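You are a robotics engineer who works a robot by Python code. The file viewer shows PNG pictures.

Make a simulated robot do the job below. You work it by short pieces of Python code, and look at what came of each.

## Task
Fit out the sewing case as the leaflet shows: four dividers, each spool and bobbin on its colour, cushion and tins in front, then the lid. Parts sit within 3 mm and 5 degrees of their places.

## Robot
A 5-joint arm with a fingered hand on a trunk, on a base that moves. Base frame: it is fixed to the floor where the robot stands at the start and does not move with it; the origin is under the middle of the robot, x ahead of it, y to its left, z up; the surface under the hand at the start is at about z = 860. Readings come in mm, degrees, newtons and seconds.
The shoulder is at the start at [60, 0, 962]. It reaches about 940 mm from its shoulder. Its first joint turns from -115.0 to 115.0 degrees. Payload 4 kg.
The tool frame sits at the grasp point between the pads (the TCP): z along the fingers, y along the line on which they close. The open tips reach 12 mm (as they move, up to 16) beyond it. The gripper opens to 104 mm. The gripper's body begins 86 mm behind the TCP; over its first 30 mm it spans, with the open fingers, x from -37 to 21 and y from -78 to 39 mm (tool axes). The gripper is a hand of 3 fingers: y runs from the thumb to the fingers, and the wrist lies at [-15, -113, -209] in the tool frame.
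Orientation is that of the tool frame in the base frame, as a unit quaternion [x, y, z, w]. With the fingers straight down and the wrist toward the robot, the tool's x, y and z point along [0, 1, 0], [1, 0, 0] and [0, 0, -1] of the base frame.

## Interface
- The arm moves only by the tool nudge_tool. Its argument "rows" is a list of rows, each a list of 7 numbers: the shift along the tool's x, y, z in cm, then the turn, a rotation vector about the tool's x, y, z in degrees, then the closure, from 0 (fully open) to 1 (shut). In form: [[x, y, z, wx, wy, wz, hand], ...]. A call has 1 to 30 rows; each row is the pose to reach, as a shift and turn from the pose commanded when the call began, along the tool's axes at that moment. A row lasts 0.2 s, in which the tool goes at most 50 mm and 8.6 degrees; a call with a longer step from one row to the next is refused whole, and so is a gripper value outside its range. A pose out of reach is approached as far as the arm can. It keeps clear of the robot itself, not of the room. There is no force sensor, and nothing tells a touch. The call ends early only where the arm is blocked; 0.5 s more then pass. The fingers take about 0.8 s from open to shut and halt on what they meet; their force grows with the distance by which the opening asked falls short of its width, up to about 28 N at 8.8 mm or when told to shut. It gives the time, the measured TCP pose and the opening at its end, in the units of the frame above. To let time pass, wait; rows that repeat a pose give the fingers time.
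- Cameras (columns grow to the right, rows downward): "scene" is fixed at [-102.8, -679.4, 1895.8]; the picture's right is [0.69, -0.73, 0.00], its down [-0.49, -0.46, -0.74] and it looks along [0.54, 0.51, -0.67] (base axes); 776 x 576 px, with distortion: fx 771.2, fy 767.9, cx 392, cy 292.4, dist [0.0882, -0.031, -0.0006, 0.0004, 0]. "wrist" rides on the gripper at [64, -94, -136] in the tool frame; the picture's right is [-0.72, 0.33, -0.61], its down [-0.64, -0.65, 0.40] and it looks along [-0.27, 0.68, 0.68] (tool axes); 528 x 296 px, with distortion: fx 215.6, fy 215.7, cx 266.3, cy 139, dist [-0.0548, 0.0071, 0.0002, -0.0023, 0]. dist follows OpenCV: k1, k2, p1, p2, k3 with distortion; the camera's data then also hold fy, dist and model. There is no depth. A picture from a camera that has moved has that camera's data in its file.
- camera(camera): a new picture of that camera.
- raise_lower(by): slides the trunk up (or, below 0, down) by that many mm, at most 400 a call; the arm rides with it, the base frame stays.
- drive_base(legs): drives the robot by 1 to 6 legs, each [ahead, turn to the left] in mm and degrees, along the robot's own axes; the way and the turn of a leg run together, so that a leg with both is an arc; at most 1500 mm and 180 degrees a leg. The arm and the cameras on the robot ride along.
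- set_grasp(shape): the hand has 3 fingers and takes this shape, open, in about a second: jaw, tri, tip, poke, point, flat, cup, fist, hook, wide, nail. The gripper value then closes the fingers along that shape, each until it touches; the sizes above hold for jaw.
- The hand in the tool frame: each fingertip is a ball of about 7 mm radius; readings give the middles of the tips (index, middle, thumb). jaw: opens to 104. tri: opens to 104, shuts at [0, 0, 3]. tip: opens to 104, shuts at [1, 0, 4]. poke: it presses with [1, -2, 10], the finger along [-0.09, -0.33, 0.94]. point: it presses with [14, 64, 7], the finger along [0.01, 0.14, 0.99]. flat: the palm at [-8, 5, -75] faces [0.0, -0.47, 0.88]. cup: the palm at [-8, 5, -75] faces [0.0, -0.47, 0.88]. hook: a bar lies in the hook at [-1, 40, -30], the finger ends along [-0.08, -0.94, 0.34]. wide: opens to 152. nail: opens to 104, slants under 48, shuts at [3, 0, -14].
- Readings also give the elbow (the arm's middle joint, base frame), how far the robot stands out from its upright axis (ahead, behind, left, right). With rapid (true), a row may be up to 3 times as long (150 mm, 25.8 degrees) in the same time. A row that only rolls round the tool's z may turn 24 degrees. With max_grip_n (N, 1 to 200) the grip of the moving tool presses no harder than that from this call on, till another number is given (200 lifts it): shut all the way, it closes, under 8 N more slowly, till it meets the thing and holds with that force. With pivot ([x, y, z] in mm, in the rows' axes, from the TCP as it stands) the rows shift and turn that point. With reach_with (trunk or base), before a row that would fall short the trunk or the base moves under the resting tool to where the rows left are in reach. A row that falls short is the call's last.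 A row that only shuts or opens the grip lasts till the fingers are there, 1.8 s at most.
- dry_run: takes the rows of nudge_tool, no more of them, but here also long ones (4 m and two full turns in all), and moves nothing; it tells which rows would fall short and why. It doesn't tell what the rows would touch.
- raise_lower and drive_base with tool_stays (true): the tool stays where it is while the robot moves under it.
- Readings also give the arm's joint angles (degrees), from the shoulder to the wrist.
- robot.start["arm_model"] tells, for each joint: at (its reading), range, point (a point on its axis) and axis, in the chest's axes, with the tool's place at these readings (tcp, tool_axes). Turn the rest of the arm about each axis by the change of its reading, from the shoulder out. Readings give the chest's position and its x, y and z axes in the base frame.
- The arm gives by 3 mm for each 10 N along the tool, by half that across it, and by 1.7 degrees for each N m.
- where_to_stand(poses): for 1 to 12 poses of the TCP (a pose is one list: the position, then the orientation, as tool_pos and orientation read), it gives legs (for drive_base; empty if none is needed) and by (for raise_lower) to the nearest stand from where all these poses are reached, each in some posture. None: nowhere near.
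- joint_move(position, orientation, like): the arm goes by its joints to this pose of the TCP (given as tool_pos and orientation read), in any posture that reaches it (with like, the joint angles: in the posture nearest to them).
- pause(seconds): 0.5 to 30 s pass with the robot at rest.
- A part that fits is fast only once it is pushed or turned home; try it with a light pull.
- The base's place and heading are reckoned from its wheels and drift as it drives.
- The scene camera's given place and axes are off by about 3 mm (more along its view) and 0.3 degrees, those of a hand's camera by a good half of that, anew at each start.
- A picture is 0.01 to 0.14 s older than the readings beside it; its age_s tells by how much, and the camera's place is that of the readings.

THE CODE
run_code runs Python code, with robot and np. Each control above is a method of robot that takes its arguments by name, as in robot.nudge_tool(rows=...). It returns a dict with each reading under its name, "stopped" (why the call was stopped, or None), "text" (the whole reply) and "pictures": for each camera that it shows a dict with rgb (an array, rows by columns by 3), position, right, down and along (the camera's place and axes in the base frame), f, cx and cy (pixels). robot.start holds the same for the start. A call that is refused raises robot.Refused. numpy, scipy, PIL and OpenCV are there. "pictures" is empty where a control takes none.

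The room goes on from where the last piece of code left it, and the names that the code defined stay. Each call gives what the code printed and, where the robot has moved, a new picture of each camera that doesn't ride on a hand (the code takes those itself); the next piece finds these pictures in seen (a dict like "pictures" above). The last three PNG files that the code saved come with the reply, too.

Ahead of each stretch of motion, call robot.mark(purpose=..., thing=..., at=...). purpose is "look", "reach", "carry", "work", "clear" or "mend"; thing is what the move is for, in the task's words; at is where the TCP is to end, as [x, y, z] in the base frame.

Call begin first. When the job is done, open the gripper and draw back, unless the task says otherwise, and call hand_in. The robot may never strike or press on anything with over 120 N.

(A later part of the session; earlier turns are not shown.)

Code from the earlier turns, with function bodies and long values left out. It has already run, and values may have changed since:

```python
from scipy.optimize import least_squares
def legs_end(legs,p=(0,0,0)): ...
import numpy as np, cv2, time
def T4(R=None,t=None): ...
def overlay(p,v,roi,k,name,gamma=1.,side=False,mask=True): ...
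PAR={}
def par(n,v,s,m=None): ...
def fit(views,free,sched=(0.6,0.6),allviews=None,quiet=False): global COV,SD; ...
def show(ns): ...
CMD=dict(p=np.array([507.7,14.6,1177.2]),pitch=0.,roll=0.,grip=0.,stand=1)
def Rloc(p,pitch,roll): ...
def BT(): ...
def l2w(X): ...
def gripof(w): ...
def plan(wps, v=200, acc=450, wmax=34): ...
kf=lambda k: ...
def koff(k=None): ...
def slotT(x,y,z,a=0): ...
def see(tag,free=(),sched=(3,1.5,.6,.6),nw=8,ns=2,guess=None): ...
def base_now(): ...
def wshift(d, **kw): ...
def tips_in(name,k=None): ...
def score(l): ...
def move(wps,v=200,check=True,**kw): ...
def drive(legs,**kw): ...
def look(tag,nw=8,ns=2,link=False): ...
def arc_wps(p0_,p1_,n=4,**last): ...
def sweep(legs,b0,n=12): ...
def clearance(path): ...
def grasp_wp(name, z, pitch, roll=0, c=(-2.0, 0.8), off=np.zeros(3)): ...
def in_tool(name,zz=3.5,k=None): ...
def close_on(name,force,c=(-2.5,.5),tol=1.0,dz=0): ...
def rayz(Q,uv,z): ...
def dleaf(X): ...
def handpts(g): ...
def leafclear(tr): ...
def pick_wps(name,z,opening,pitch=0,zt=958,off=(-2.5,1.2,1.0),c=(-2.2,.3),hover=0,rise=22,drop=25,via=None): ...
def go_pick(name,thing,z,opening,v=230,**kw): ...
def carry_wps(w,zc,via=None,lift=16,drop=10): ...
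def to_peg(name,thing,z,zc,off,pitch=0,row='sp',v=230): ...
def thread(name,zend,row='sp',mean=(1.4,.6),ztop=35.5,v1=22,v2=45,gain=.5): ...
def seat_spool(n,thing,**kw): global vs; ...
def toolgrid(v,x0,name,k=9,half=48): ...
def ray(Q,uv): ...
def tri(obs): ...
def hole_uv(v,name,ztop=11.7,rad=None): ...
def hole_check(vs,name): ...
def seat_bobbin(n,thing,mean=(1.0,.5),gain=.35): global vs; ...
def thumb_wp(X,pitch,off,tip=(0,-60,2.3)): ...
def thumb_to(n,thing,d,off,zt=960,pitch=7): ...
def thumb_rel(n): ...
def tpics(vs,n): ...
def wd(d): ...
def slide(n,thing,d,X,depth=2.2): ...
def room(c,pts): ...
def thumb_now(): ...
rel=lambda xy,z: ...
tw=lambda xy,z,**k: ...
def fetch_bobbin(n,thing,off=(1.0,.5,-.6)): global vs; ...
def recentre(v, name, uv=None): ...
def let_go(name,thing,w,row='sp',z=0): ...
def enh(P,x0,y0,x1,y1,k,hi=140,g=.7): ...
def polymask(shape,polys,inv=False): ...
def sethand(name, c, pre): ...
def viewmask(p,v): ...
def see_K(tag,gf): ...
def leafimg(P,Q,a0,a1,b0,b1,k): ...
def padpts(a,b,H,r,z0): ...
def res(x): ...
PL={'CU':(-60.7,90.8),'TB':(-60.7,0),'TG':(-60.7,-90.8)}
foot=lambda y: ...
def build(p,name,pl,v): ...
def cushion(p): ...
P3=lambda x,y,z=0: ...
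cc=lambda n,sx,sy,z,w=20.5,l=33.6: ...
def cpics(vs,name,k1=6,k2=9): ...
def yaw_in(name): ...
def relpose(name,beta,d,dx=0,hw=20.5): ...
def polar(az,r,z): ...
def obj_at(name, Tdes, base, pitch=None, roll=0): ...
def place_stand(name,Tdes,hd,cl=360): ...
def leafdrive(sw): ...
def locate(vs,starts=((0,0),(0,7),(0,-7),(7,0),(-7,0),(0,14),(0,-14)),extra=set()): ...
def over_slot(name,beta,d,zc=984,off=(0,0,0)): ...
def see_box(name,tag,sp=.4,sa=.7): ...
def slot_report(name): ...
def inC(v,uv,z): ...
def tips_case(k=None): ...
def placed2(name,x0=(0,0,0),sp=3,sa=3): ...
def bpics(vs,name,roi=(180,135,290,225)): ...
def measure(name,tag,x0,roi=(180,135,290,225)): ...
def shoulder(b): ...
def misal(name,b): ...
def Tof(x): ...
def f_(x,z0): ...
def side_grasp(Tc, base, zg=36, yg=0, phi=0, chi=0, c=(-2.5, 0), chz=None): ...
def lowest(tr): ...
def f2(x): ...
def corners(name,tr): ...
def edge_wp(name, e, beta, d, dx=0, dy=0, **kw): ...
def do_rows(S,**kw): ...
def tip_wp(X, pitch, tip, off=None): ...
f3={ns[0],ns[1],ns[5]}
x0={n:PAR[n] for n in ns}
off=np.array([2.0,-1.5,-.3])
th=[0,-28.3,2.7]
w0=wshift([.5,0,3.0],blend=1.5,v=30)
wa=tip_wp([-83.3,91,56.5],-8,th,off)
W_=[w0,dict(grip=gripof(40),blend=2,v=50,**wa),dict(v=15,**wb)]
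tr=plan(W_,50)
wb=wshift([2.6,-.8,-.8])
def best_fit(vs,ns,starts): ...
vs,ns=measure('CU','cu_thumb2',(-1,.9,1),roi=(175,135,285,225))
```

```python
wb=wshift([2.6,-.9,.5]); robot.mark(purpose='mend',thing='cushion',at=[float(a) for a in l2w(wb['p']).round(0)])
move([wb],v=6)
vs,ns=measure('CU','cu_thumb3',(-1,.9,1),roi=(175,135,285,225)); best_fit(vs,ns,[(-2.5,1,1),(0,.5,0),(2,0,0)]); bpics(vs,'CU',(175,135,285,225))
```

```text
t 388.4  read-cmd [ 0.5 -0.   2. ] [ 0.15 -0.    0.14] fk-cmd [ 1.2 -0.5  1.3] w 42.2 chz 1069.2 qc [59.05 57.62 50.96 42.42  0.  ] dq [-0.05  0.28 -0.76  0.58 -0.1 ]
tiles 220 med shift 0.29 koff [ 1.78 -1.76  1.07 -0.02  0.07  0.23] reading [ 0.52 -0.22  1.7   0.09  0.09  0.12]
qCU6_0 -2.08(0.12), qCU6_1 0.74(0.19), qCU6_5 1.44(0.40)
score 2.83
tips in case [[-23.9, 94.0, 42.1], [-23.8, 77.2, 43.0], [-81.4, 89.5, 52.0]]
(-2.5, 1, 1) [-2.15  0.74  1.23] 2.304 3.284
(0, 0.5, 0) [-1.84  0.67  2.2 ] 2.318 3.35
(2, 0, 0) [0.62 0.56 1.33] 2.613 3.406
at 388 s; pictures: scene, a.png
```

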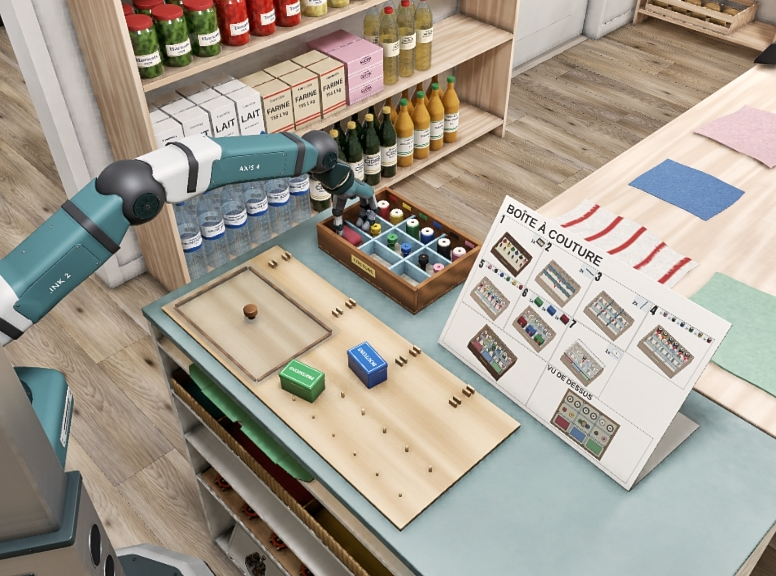

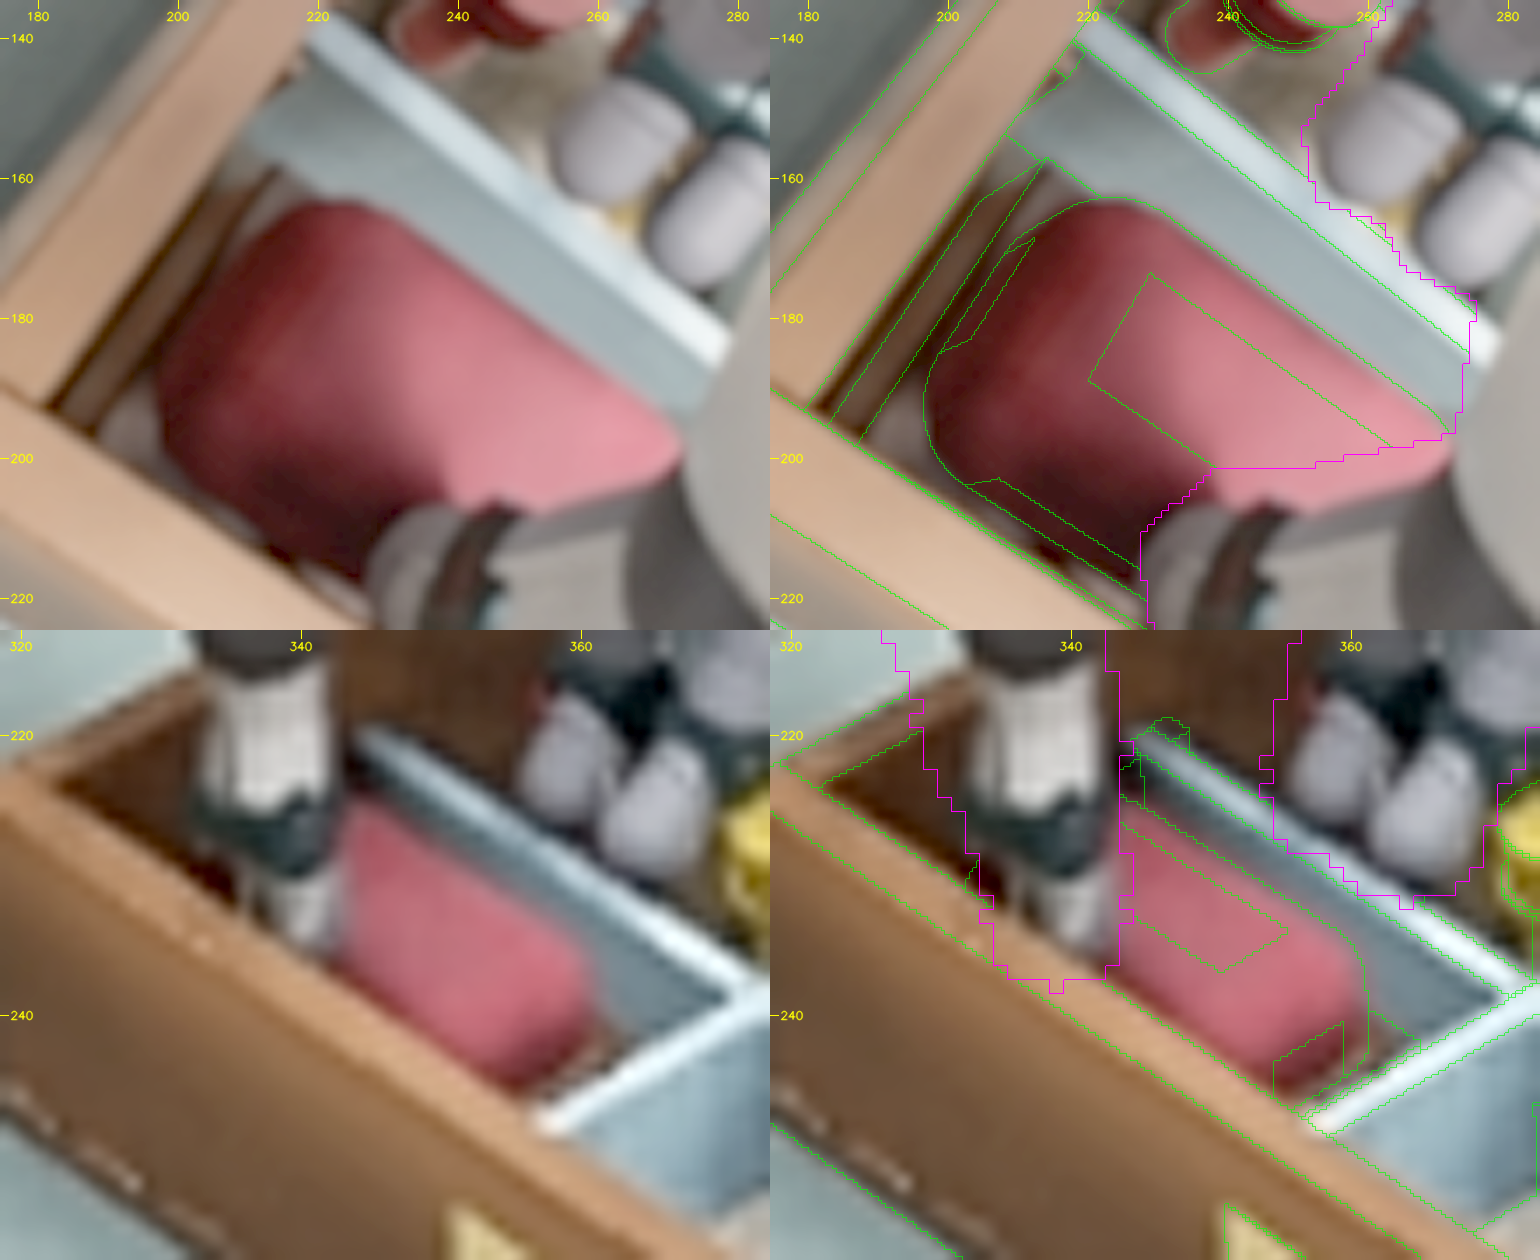

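```python
wb=wshift([1.9,-.5,-.1]); robot.mark(purpose='mend',thing='cushion',at=[float(a) for a in l2w(wb['p']).round(0)])
move([wb],v=6)
vs,ns=measure('CU','cu_thumb4',(-.8,.5,1),roi=(175,135,285,225)); best_fit(vs,ns,[(-2.2,1,1),(0,.5,1),(1.5,0,1)]); bpics(vs,'CU',(175,135,285,225))
```

```text
t 389.3  read-cmd [0.7 0.6 1.1] [0.09 0.26 0.2 ] fk-cmd [1.2 0.4 1.7] w 42.0 chz 1069.3 qc [59.09 58.13 50.03 42.84  0.  ] dq [-0.09  0.07 -0.43  0.46 -0.1 ]
tiles 221 med shift 0.25 koff [ 1.48 -0.69  0.85 -0.05  0.1   0.29] reading [0.62 0.56 1.56 0.09 0.08 0.2 ]
qCU7_0 -1.74(0.09), qCU7_1 0.74(0.17), qCU7_5 0.88(0.30)
score 2.84
tips in case [[-23.0, 93.8, 41.8], [-22.9, 77.0, 42.7], [-78.8, 88.3, 51.3]]
(-2.2, 1, 1) [-1.78  0.66  0.79] 2.314 3.24
(0, 0.5, 1) [-1.71  0.67  0.97] 2.333 3.248
(1.5, 0, 1) [0.68 0.39 0.11] 2.739 3.304
at 389 s; pictures: scene, a.png
```

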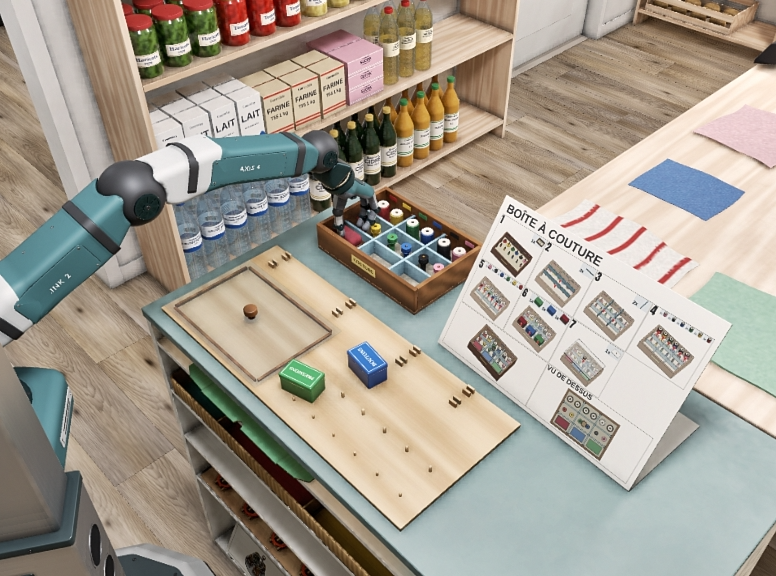

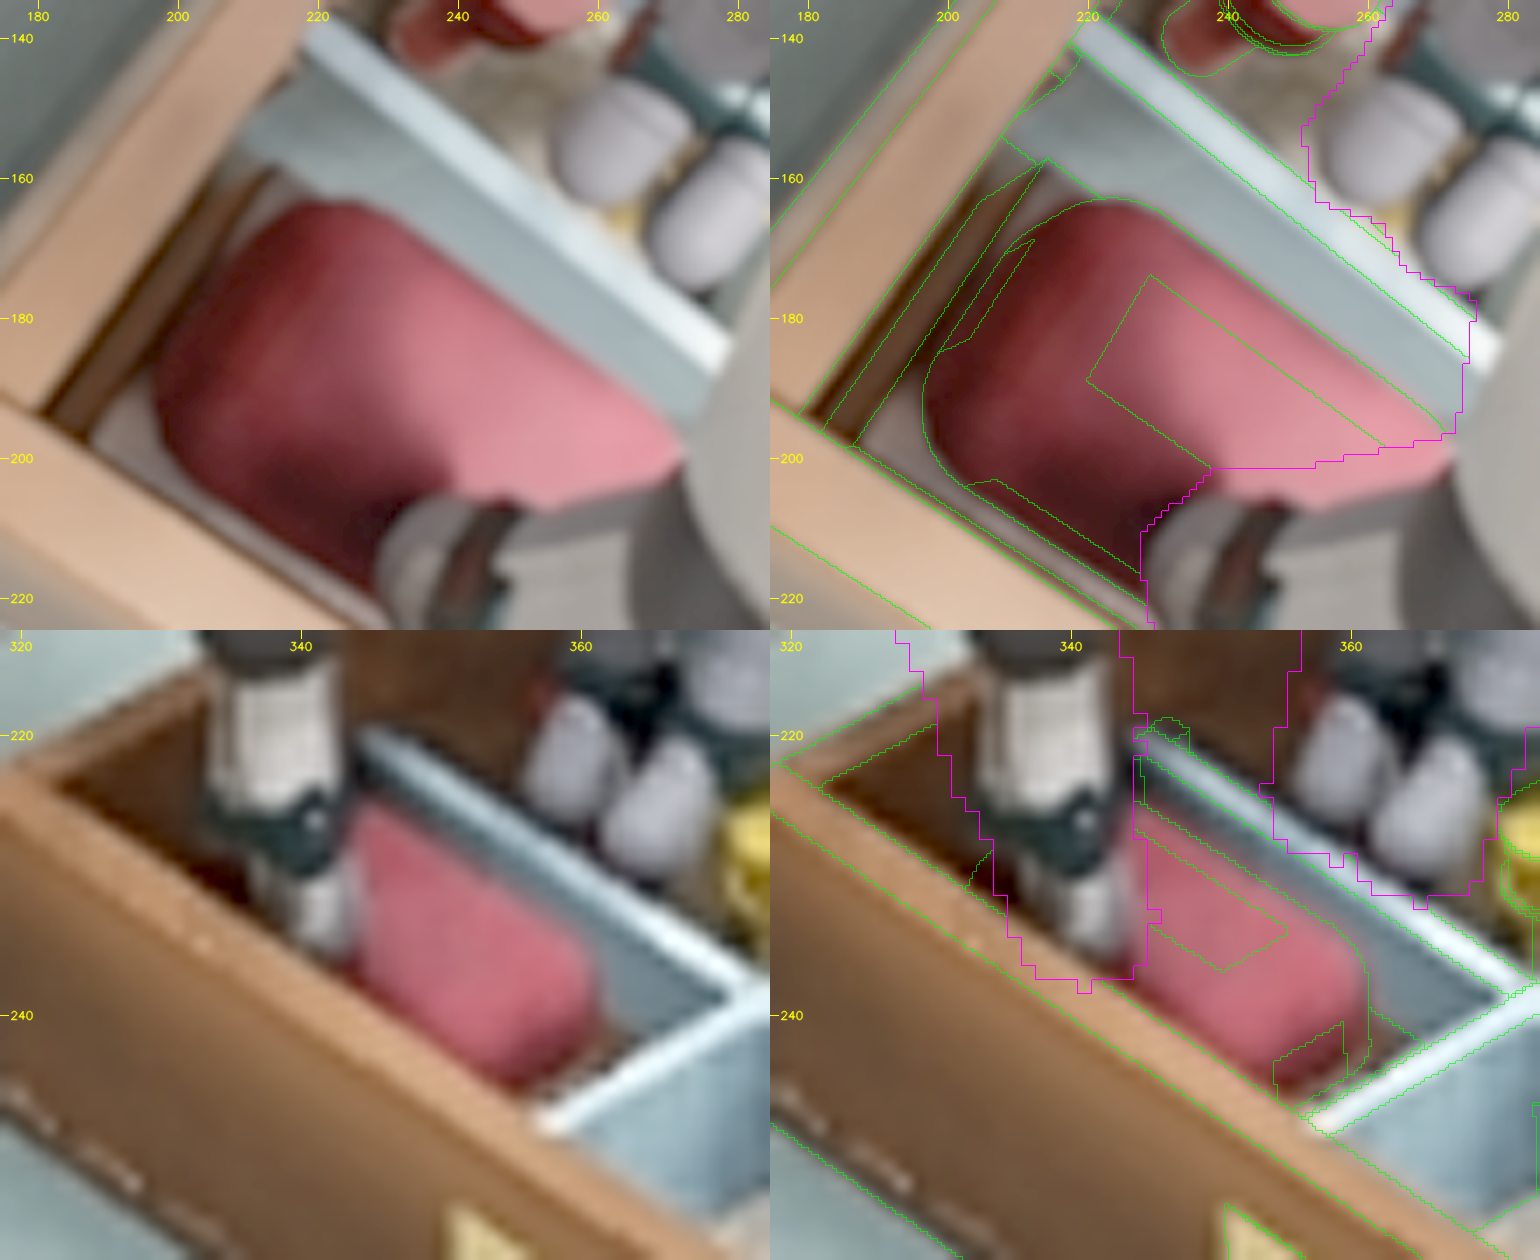

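```python
W_=[wshift([1.9,-.3,-.2],v=7,blend=.3),wshift([1.9,-.3,3],v=20,blend=1),wshift([1.5,0,36],v=110)]
robot.mark(purpose='clear',thing='cushion',at=[float(a) for a in l2w(W_[-1]['p']).round(0)])
move(W_,v=100)
vs,ns=measure('CU','cu_done',(-1,.5,1),roi=(170,150,280,240)); best_fit(vs,ns,[(-2.2,1,1),(0,.5,1),(1.5,0,1)]); bpics(vs,'CU',(170,150,280,240))
```

```text
t 390.7  read-cmd [ 1.5 -0.1  0.3] [0.02 0.03 0.18] fk-cmd [ 1.4  0.1 -0.2] w 40.2 chz 1069.2 qc [59.09 56.8  46.62 47.57  0.  ] dq [-0.09  0.2  -0.32  0.13 -0.1 ]
tiles 217 med shift 0.34 koff [ 2.06 -1.51 -0.04 -0.1  -0.03  0.33] reading [ 0.93 -0.52 -0.06 -0.03  0.03  0.22]
qCU8_0 0.43(0.09), qCU8_1 0.85(0.36), qCU8_5 1.11(0.38)
score 3.03
tips in case [[-20.5, 93.9, 76.9], [-20.4, 77.1, 77.8], [-74.0, 89.0, 86.1]]
(-2.2, 1, 1) [-1.81  0.84  1.72] 3.306 3.567
(0, 0.5, 1) [0.4  0.35 1.38] 2.927 3.417
(1.5, 0, 1) [2.9  1.1  1.41] 2.663 3.367
at 391 s; pictures: scene, a.png
```

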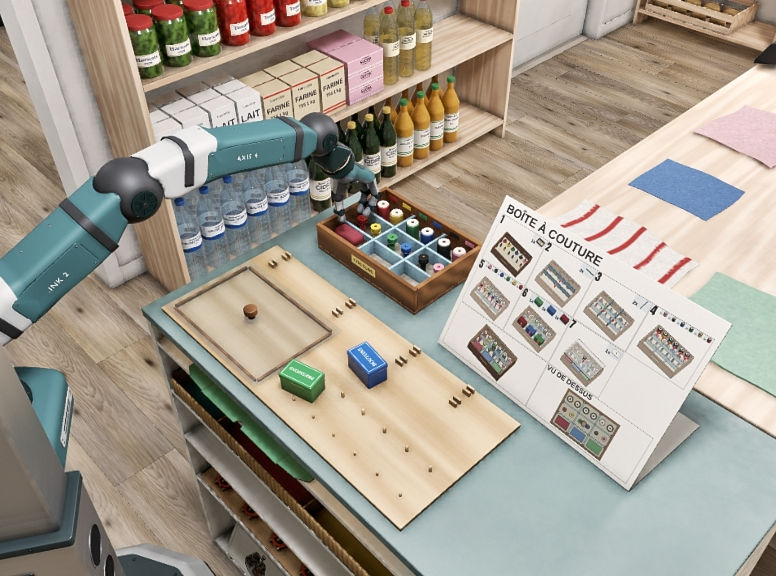

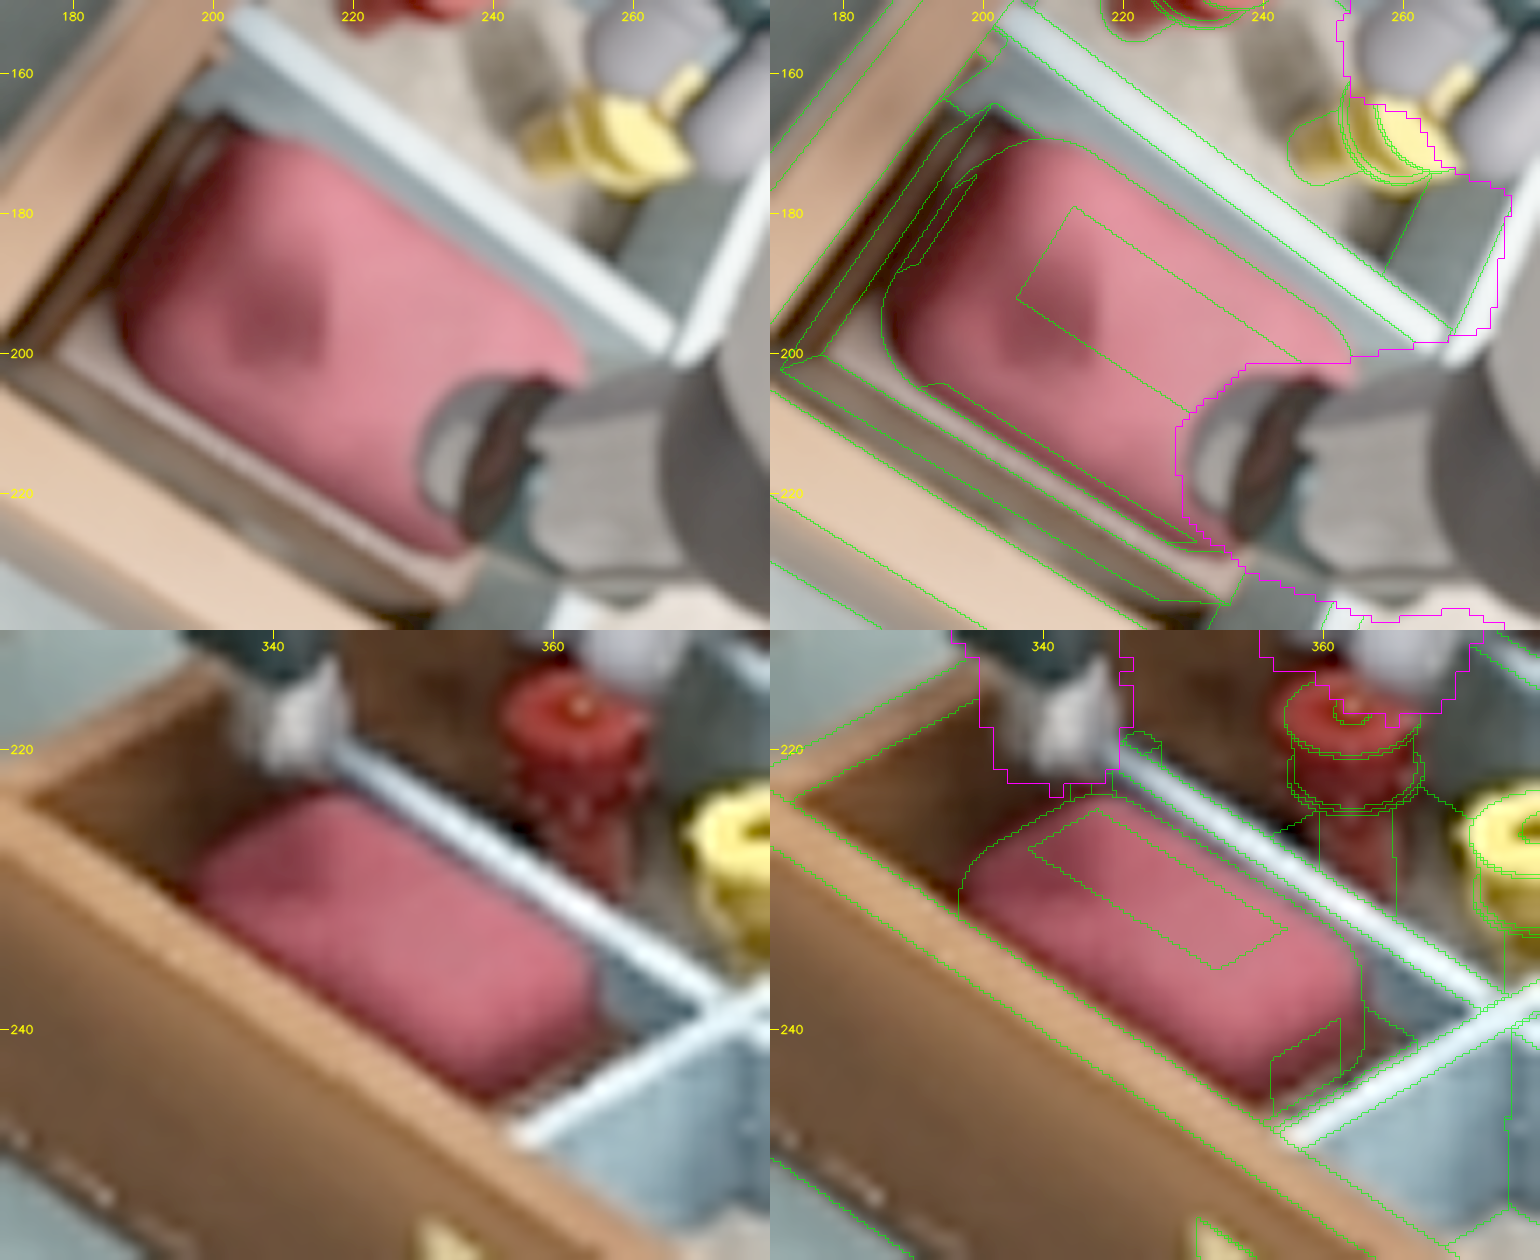

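```python
tp=[-2.5,20.3,3.8]; off=np.array([1.9,-1.5,.8])
wa=tip_wp([-27.5,91.6,46.5],-15.5,tp,off); wb=tip_wp([-30.3,91.2,44.2],-15.5,tp,off); wc=tip_wp([-35.6,89.6,44.2],-15.5,tp,off)
W_=[dict(grip=gripof(28),blend=3,v=80,**wa),dict(blend=1,v=20,**wb),dict(v=12,**wc)]
robot.mark(purpose='mend',thing='cushion',at=[float(a) for a in l2w(wc['p']).round(0)])
move(W_,v=80)
vs,ns=measure('CU','cu_push4',(0,.5,1),roi=(175,135,285,225)); best_fit(vs,ns,[(-2,.5,1),(0,.5,1),(2,.5,1)]); bpics(vs,'CU',(175,135,285,225))
```

```text
t 392.2  read-cmd [ 0.1 -0.4  0.9] [0.04 0.15 0.28] fk-cmd [ 1.5 -0.4  1.1] w 28.1 chz 1069.2 qc [58.79 65.6  33.93 58.97 -0.  ] dq [-0.09  0.5  -1.13  0.63 -0.2 ]
tiles 233 med shift 0.36 koff [ 2.84 -1.14  1.41  0.19 -0.01  0.43] reading [ 0.95 -0.38  1.31 -0.01  0.1   0.27]
qCU9_0 -0.10(0.11), qCU9_1 1.16(0.23), qCU9_5 -0.09(0.31)
score 2.98
tips in case [[-34.9, 99.2, 43.3], [-34.9, 82.3, 43.9], [-75.8, 93.3, 56.3]]
(-2, 0.5, 1) [-1.94  1.58  2.56] 3.003 3.346
(0, 0.5, 1) [-0.14  1.12 -0.2 ] 2.817 3.268
(2, 0.5, 1) [-0.05  1.12 -0.02] 2.826 3.271
at 392 s; pictures: scene, a.png
```

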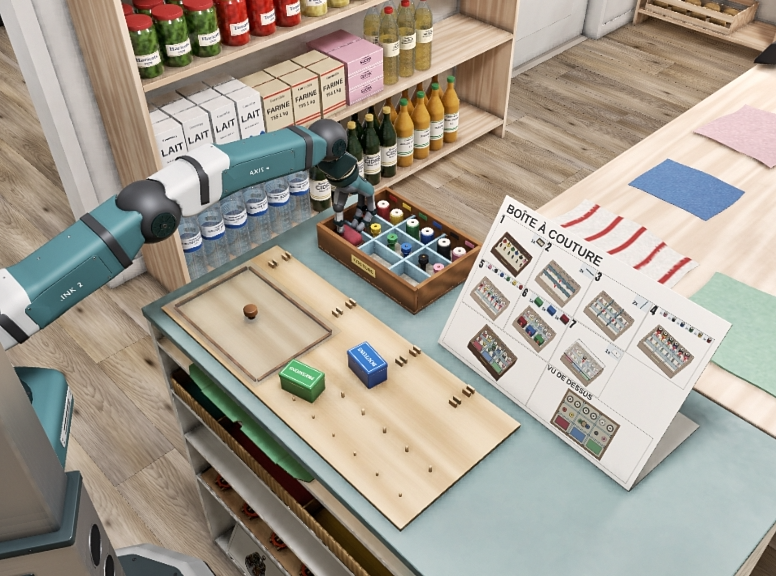

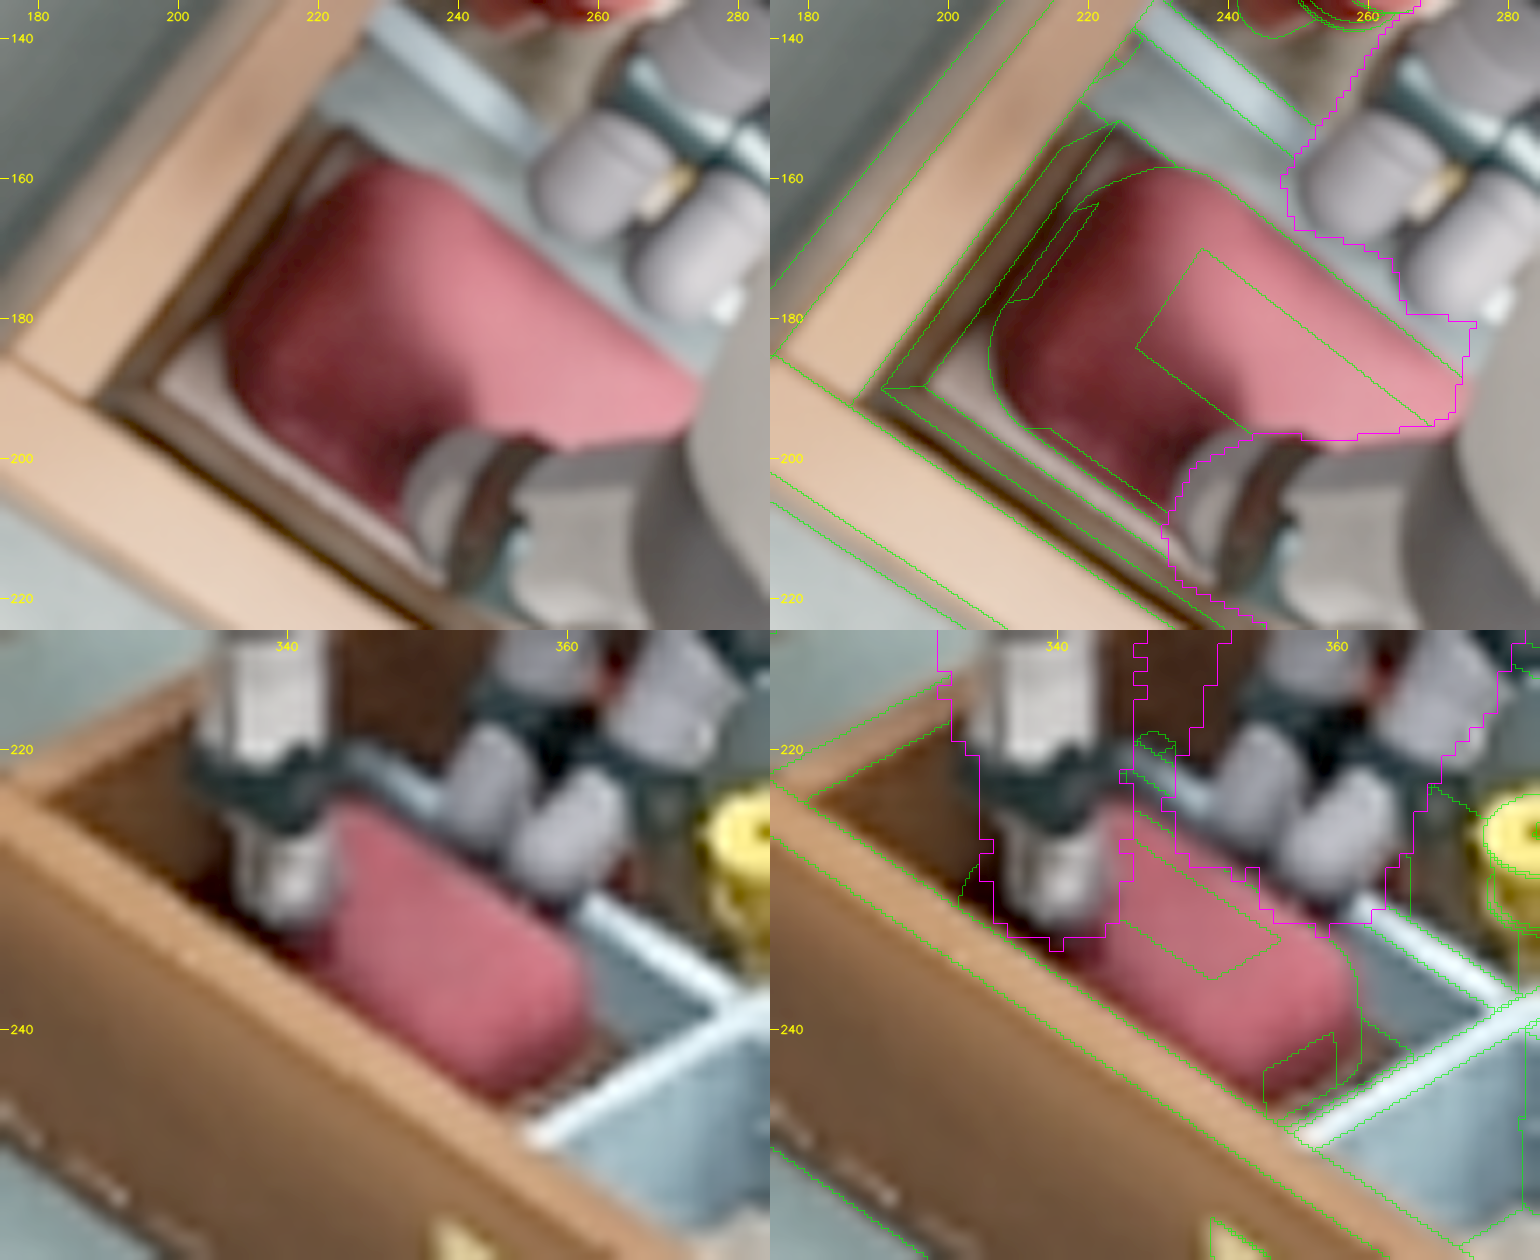

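```python
W_=[wshift([5,0,1.5],v=25,blend=2),wshift([6,0,40],v=120,grip=gripof(34))]
robot.mark(purpose='clear',thing='cushion',at=[float(a) for a in l2w(W_[-1]['p']).round(0)])
move(W_,v=100)
vs,ns=measure('CU','cu_done2',(0,1,0),roi=(170,150,280,240)); best_fit(vs,ns,[(-2,1,0),(0,1,0),(2,1,0)]); bpics(vs,'CU',(170,150,280,240))
b0=base_now()
for turn in (25,30,35):
  for s in (0,):
    L=least_squares(lambda x:[misal('TB',legs_end([[x[0],turn]],b0))[0]],[-200.]).x[0]
    b=legs_end([[L,turn]],b0); print(turn,round(L),b.round(1),shoulder(b).round(1),misal('TB',b),clearance(sweep([[L,turn]],b0)).min())
```

```text
t 393.6  read-cmd [ 0.4 -0.5 -0.3] [0.03 0.14 0.27] fk-cmd [1.  0.3 0.8] w 34.7 chz 1069.2 qc [58.78 71.38 16.35 70.77  0.  ] dq [-0.08 -0.08  0.05 -0.07 -0.2 ]
tiles 219 med shift 0.42 koff [ 1.31 -1.    0.37 -0.05 -0.03  0.44] reading [ 0.57  0.03  0.81 -0.14  0.02  0.25]
qCU10_0 -0.38(0.12), qCU10_1 1.36(0.32), qCU10_5 -0.22(0.41)
score 3.05
tips in case [[-26.4, 98.5, 82.4], [-26.8, 81.6, 82.8], [-74.1, 91.7, 96.2]]
(-2, 1, 0) [-0.38  1.2  -0.15] 2.72 3.165
(0, 1, 0) [-0.28  1.3  -0.25] 2.696 3.136
(2, 1, 0) [1.61 0.38 0.16] 2.972 3.236
25 -212 [-86.6  51.   79.6] [-75.8 110. ] (np.float64(-4.185609370210841e-08), np.float64(623.7655668964283)) 370.1724444649762
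30 -211 [-77.4  49.4  84.6] [-71.8 109.2] (np.float64(-1.2410902527904e-08), np.float64(619.6623935819944)) 370.05041897282763
35 -210 [-68.2  48.3  89.6] [-67.8 108.3] (np.float64(-2.6635849081912966e-09), np.float64(615.6112765691394)) 369.93293448941984
at 394 s; pictures: scene, a.png
```

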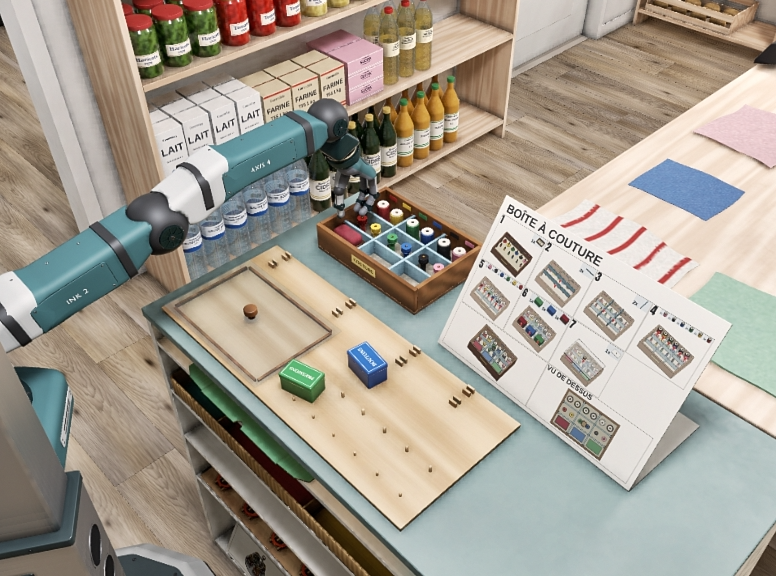

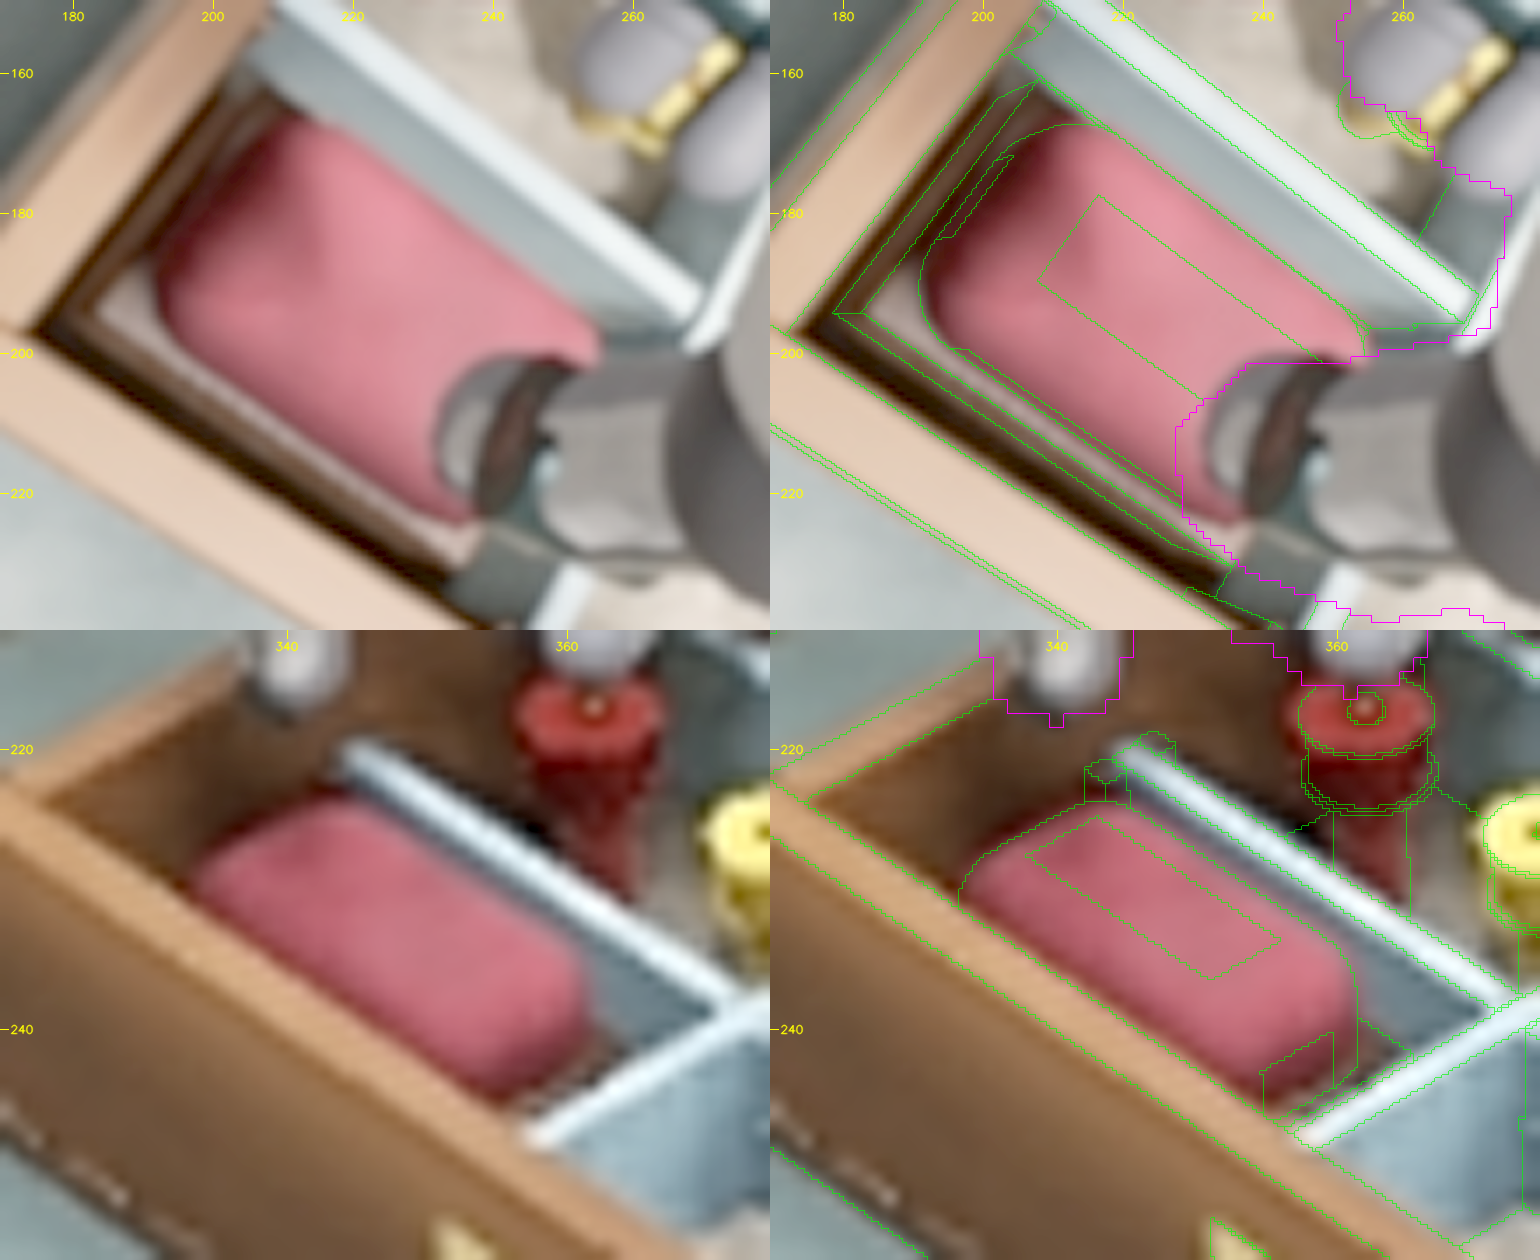

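```python
b0=base_now()
L=least_squares(lambda x:[misal('TB',legs_end([[-45,23],[x[0],0]],b0))[0]],[-160.]).x[0]; legs=[[-45,23],[round(L),0]]
b1=legs_end(legs,b0); mis,rr=misal('TB',b1); az=PAR['TBa']-b1[2]; print(legs,b1.round(1),rr,clearance(sweep(legs,b0)).min())
p_end=polar(az,rr-2,950)
W_=arc_wps(CMD['p']+[0,0,6],p_end,3,pitch=1.0,roll=0.0,grip=gripof(60))
tr=plan(W_,220); print('leaflet',leafclear(tr),len(tr),l2w(p_end)); lowest(tr[::2])
robot.mark(purpose='reach',thing='blue tin',at=[534.,-21.,911.])
move(W_,v=220)
ld=leafdrive(sweep(legs,base_now())); print('leafdrive',ld); assert ld>50
drive(legs)
vs=look('tb_stand2',8,4); k=vs[0]['k']
for i in range(6): par('k%d_%d'%(k,i),0,.7 if i<3 else .1)
locate(vs,extra={'TBx','TBy','TBa'}); print(misal('TB',base_now())); show(['TBx','TBy','TBa'])
overlay(PAR,vs[0],(100,60,400,296),4,'a.png',gamma=.8)
```

```text
[[-45, 23], [-163, 0]] [-57.9  44.6  77.6] 592.2718467044299 362.33420707083303
leaflet 95.55448875684556 12 [512.96486535 -45.83843414 950.        ]
[-54.  83.  92.] [-15.1   0.    0.7] low [-32.  71.  83.] 76
[-84.  20.  93.] [-12.4   0.    0.6] low [-61.   6.  84.] 77
[-128.  -56.   91.] [-8.9  0.   0.6] low [-103.  -74.   84.] 77
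[-182. -126.   88.] [-5.3  0.   0.5] low [-156. -147.   82.] 75
[-243. -186.   84.] [-1.6  0.   0.5] low [-218. -212.   80.] 73
[-283. -219.   81.] [0.7 0.  0.4] low [-257. -248.   79.] 72
t 396.4  read-cmd [ 0.  -0.1 -2.1] [-0.09 -0.09  0.06] fk-cmd [ 0.7 -0.6 -1.6] w 57.8 chz 1069.2 qc [ 91.14  25.43 105.17  11.4    0.  ] dq [-0.04  0.17  0.13 -0.5   0.2 ]
leafdrive 138.49921425377437
stand 18 odometry [-56.33  47.71  77.84] asked [-57.92  44.6   77.58]
sync: shift [-1.48  0.45 -2.32] off-plane [ 0.    0.1  -0.07] err 0.33
t 399.5  read-cmd [ 1.6  0.8 -0.3] [0.01 0.04 0.01] fk-cmd [ 2.1 -1.2  1.6] w 57.8 chz 1070.6 qc [ 91.08  25.71 105.47  10.75   0.14] dq [ 0.02 -0.01 -0.27  0.25 -0.04]
(0, 0) [78.2, -54.2, 44.5] 2.78
base [-54.5  45.5  78.1] koff [-0.01 -0.02  0.24 -0.05  0.14  0.01] score 2.72
(np.float64(0.06777061810523399), np.float64(589.5447259356127))
TBx 534.02(0.08), TBy -20.90(0.11), TBa -12.32(0.19)
at 399 s; pictures: scene, a.png
```

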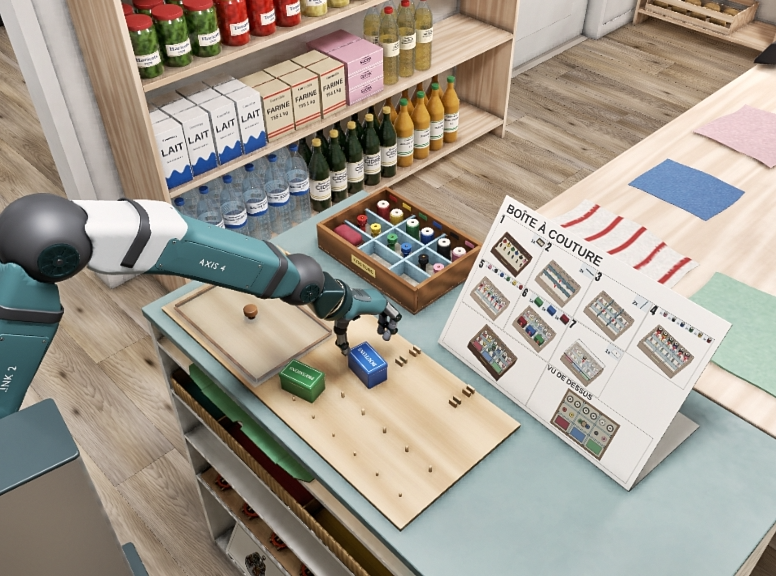

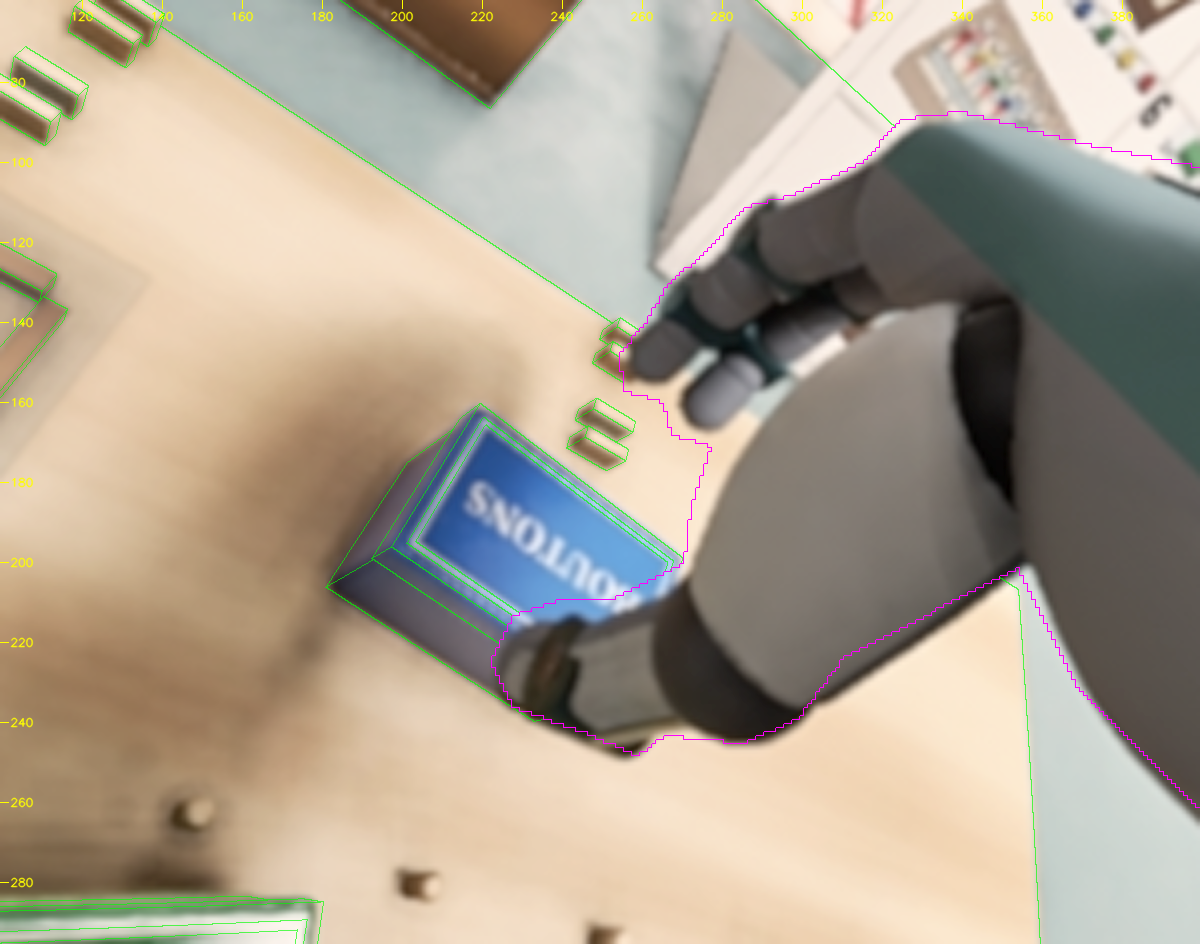

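```python
w=grasp_wp('TB',38.2,1.0,c=(-1.5,.3),off=np.array([0,0,.8]))
robot.mark(purpose='reach',thing='blue tin',at=[float(a) for a in l2w(w['p']).round(0)])
move([dict(p=w['p']+[0,0,18],pitch=1.0,roll=0,blend=14),dict(v=70,**w)],v=110)
vs=see('tb_pre',{'TBx','TBy','TBa'}); in_tool('TB'); yaw_in('TB'); tips_in('TB'); cpics(vs,'TB')
```

```text
t 400.7  read-cmd [ 0.8 -1.   0.7] [ 0.03 -0.11  0.  ] fk-cmd [ 2.  -1.8  1.8] w 57.8 chz 1070.6 qc [ 91.67  29.6  106.73   5.67   0.  ] dq [-0.17  0.   -0.33  0.23  0.2 ]
tiles 171 med shift 0.31 koff [-0.06 -0.48  0.57 -0.06 -0.08 -0.02] reading [ 1.23 -1.38  1.54 -0.12 -0.08 -0.  ]
TB axis at tips (tool x,y) [-1.7  -0.17] height of tips on it 38.0 dir [0.08 1.06]
yaw in hand 1.3
tcp in TB [ 0.1  1.7 41.5] tips [[37.4, 6.4, 38.6], [37.1, -10.1, 38.0], [-36.5, 3.1, 37.8]]
at 401 s; pictures: scene, a.png
```

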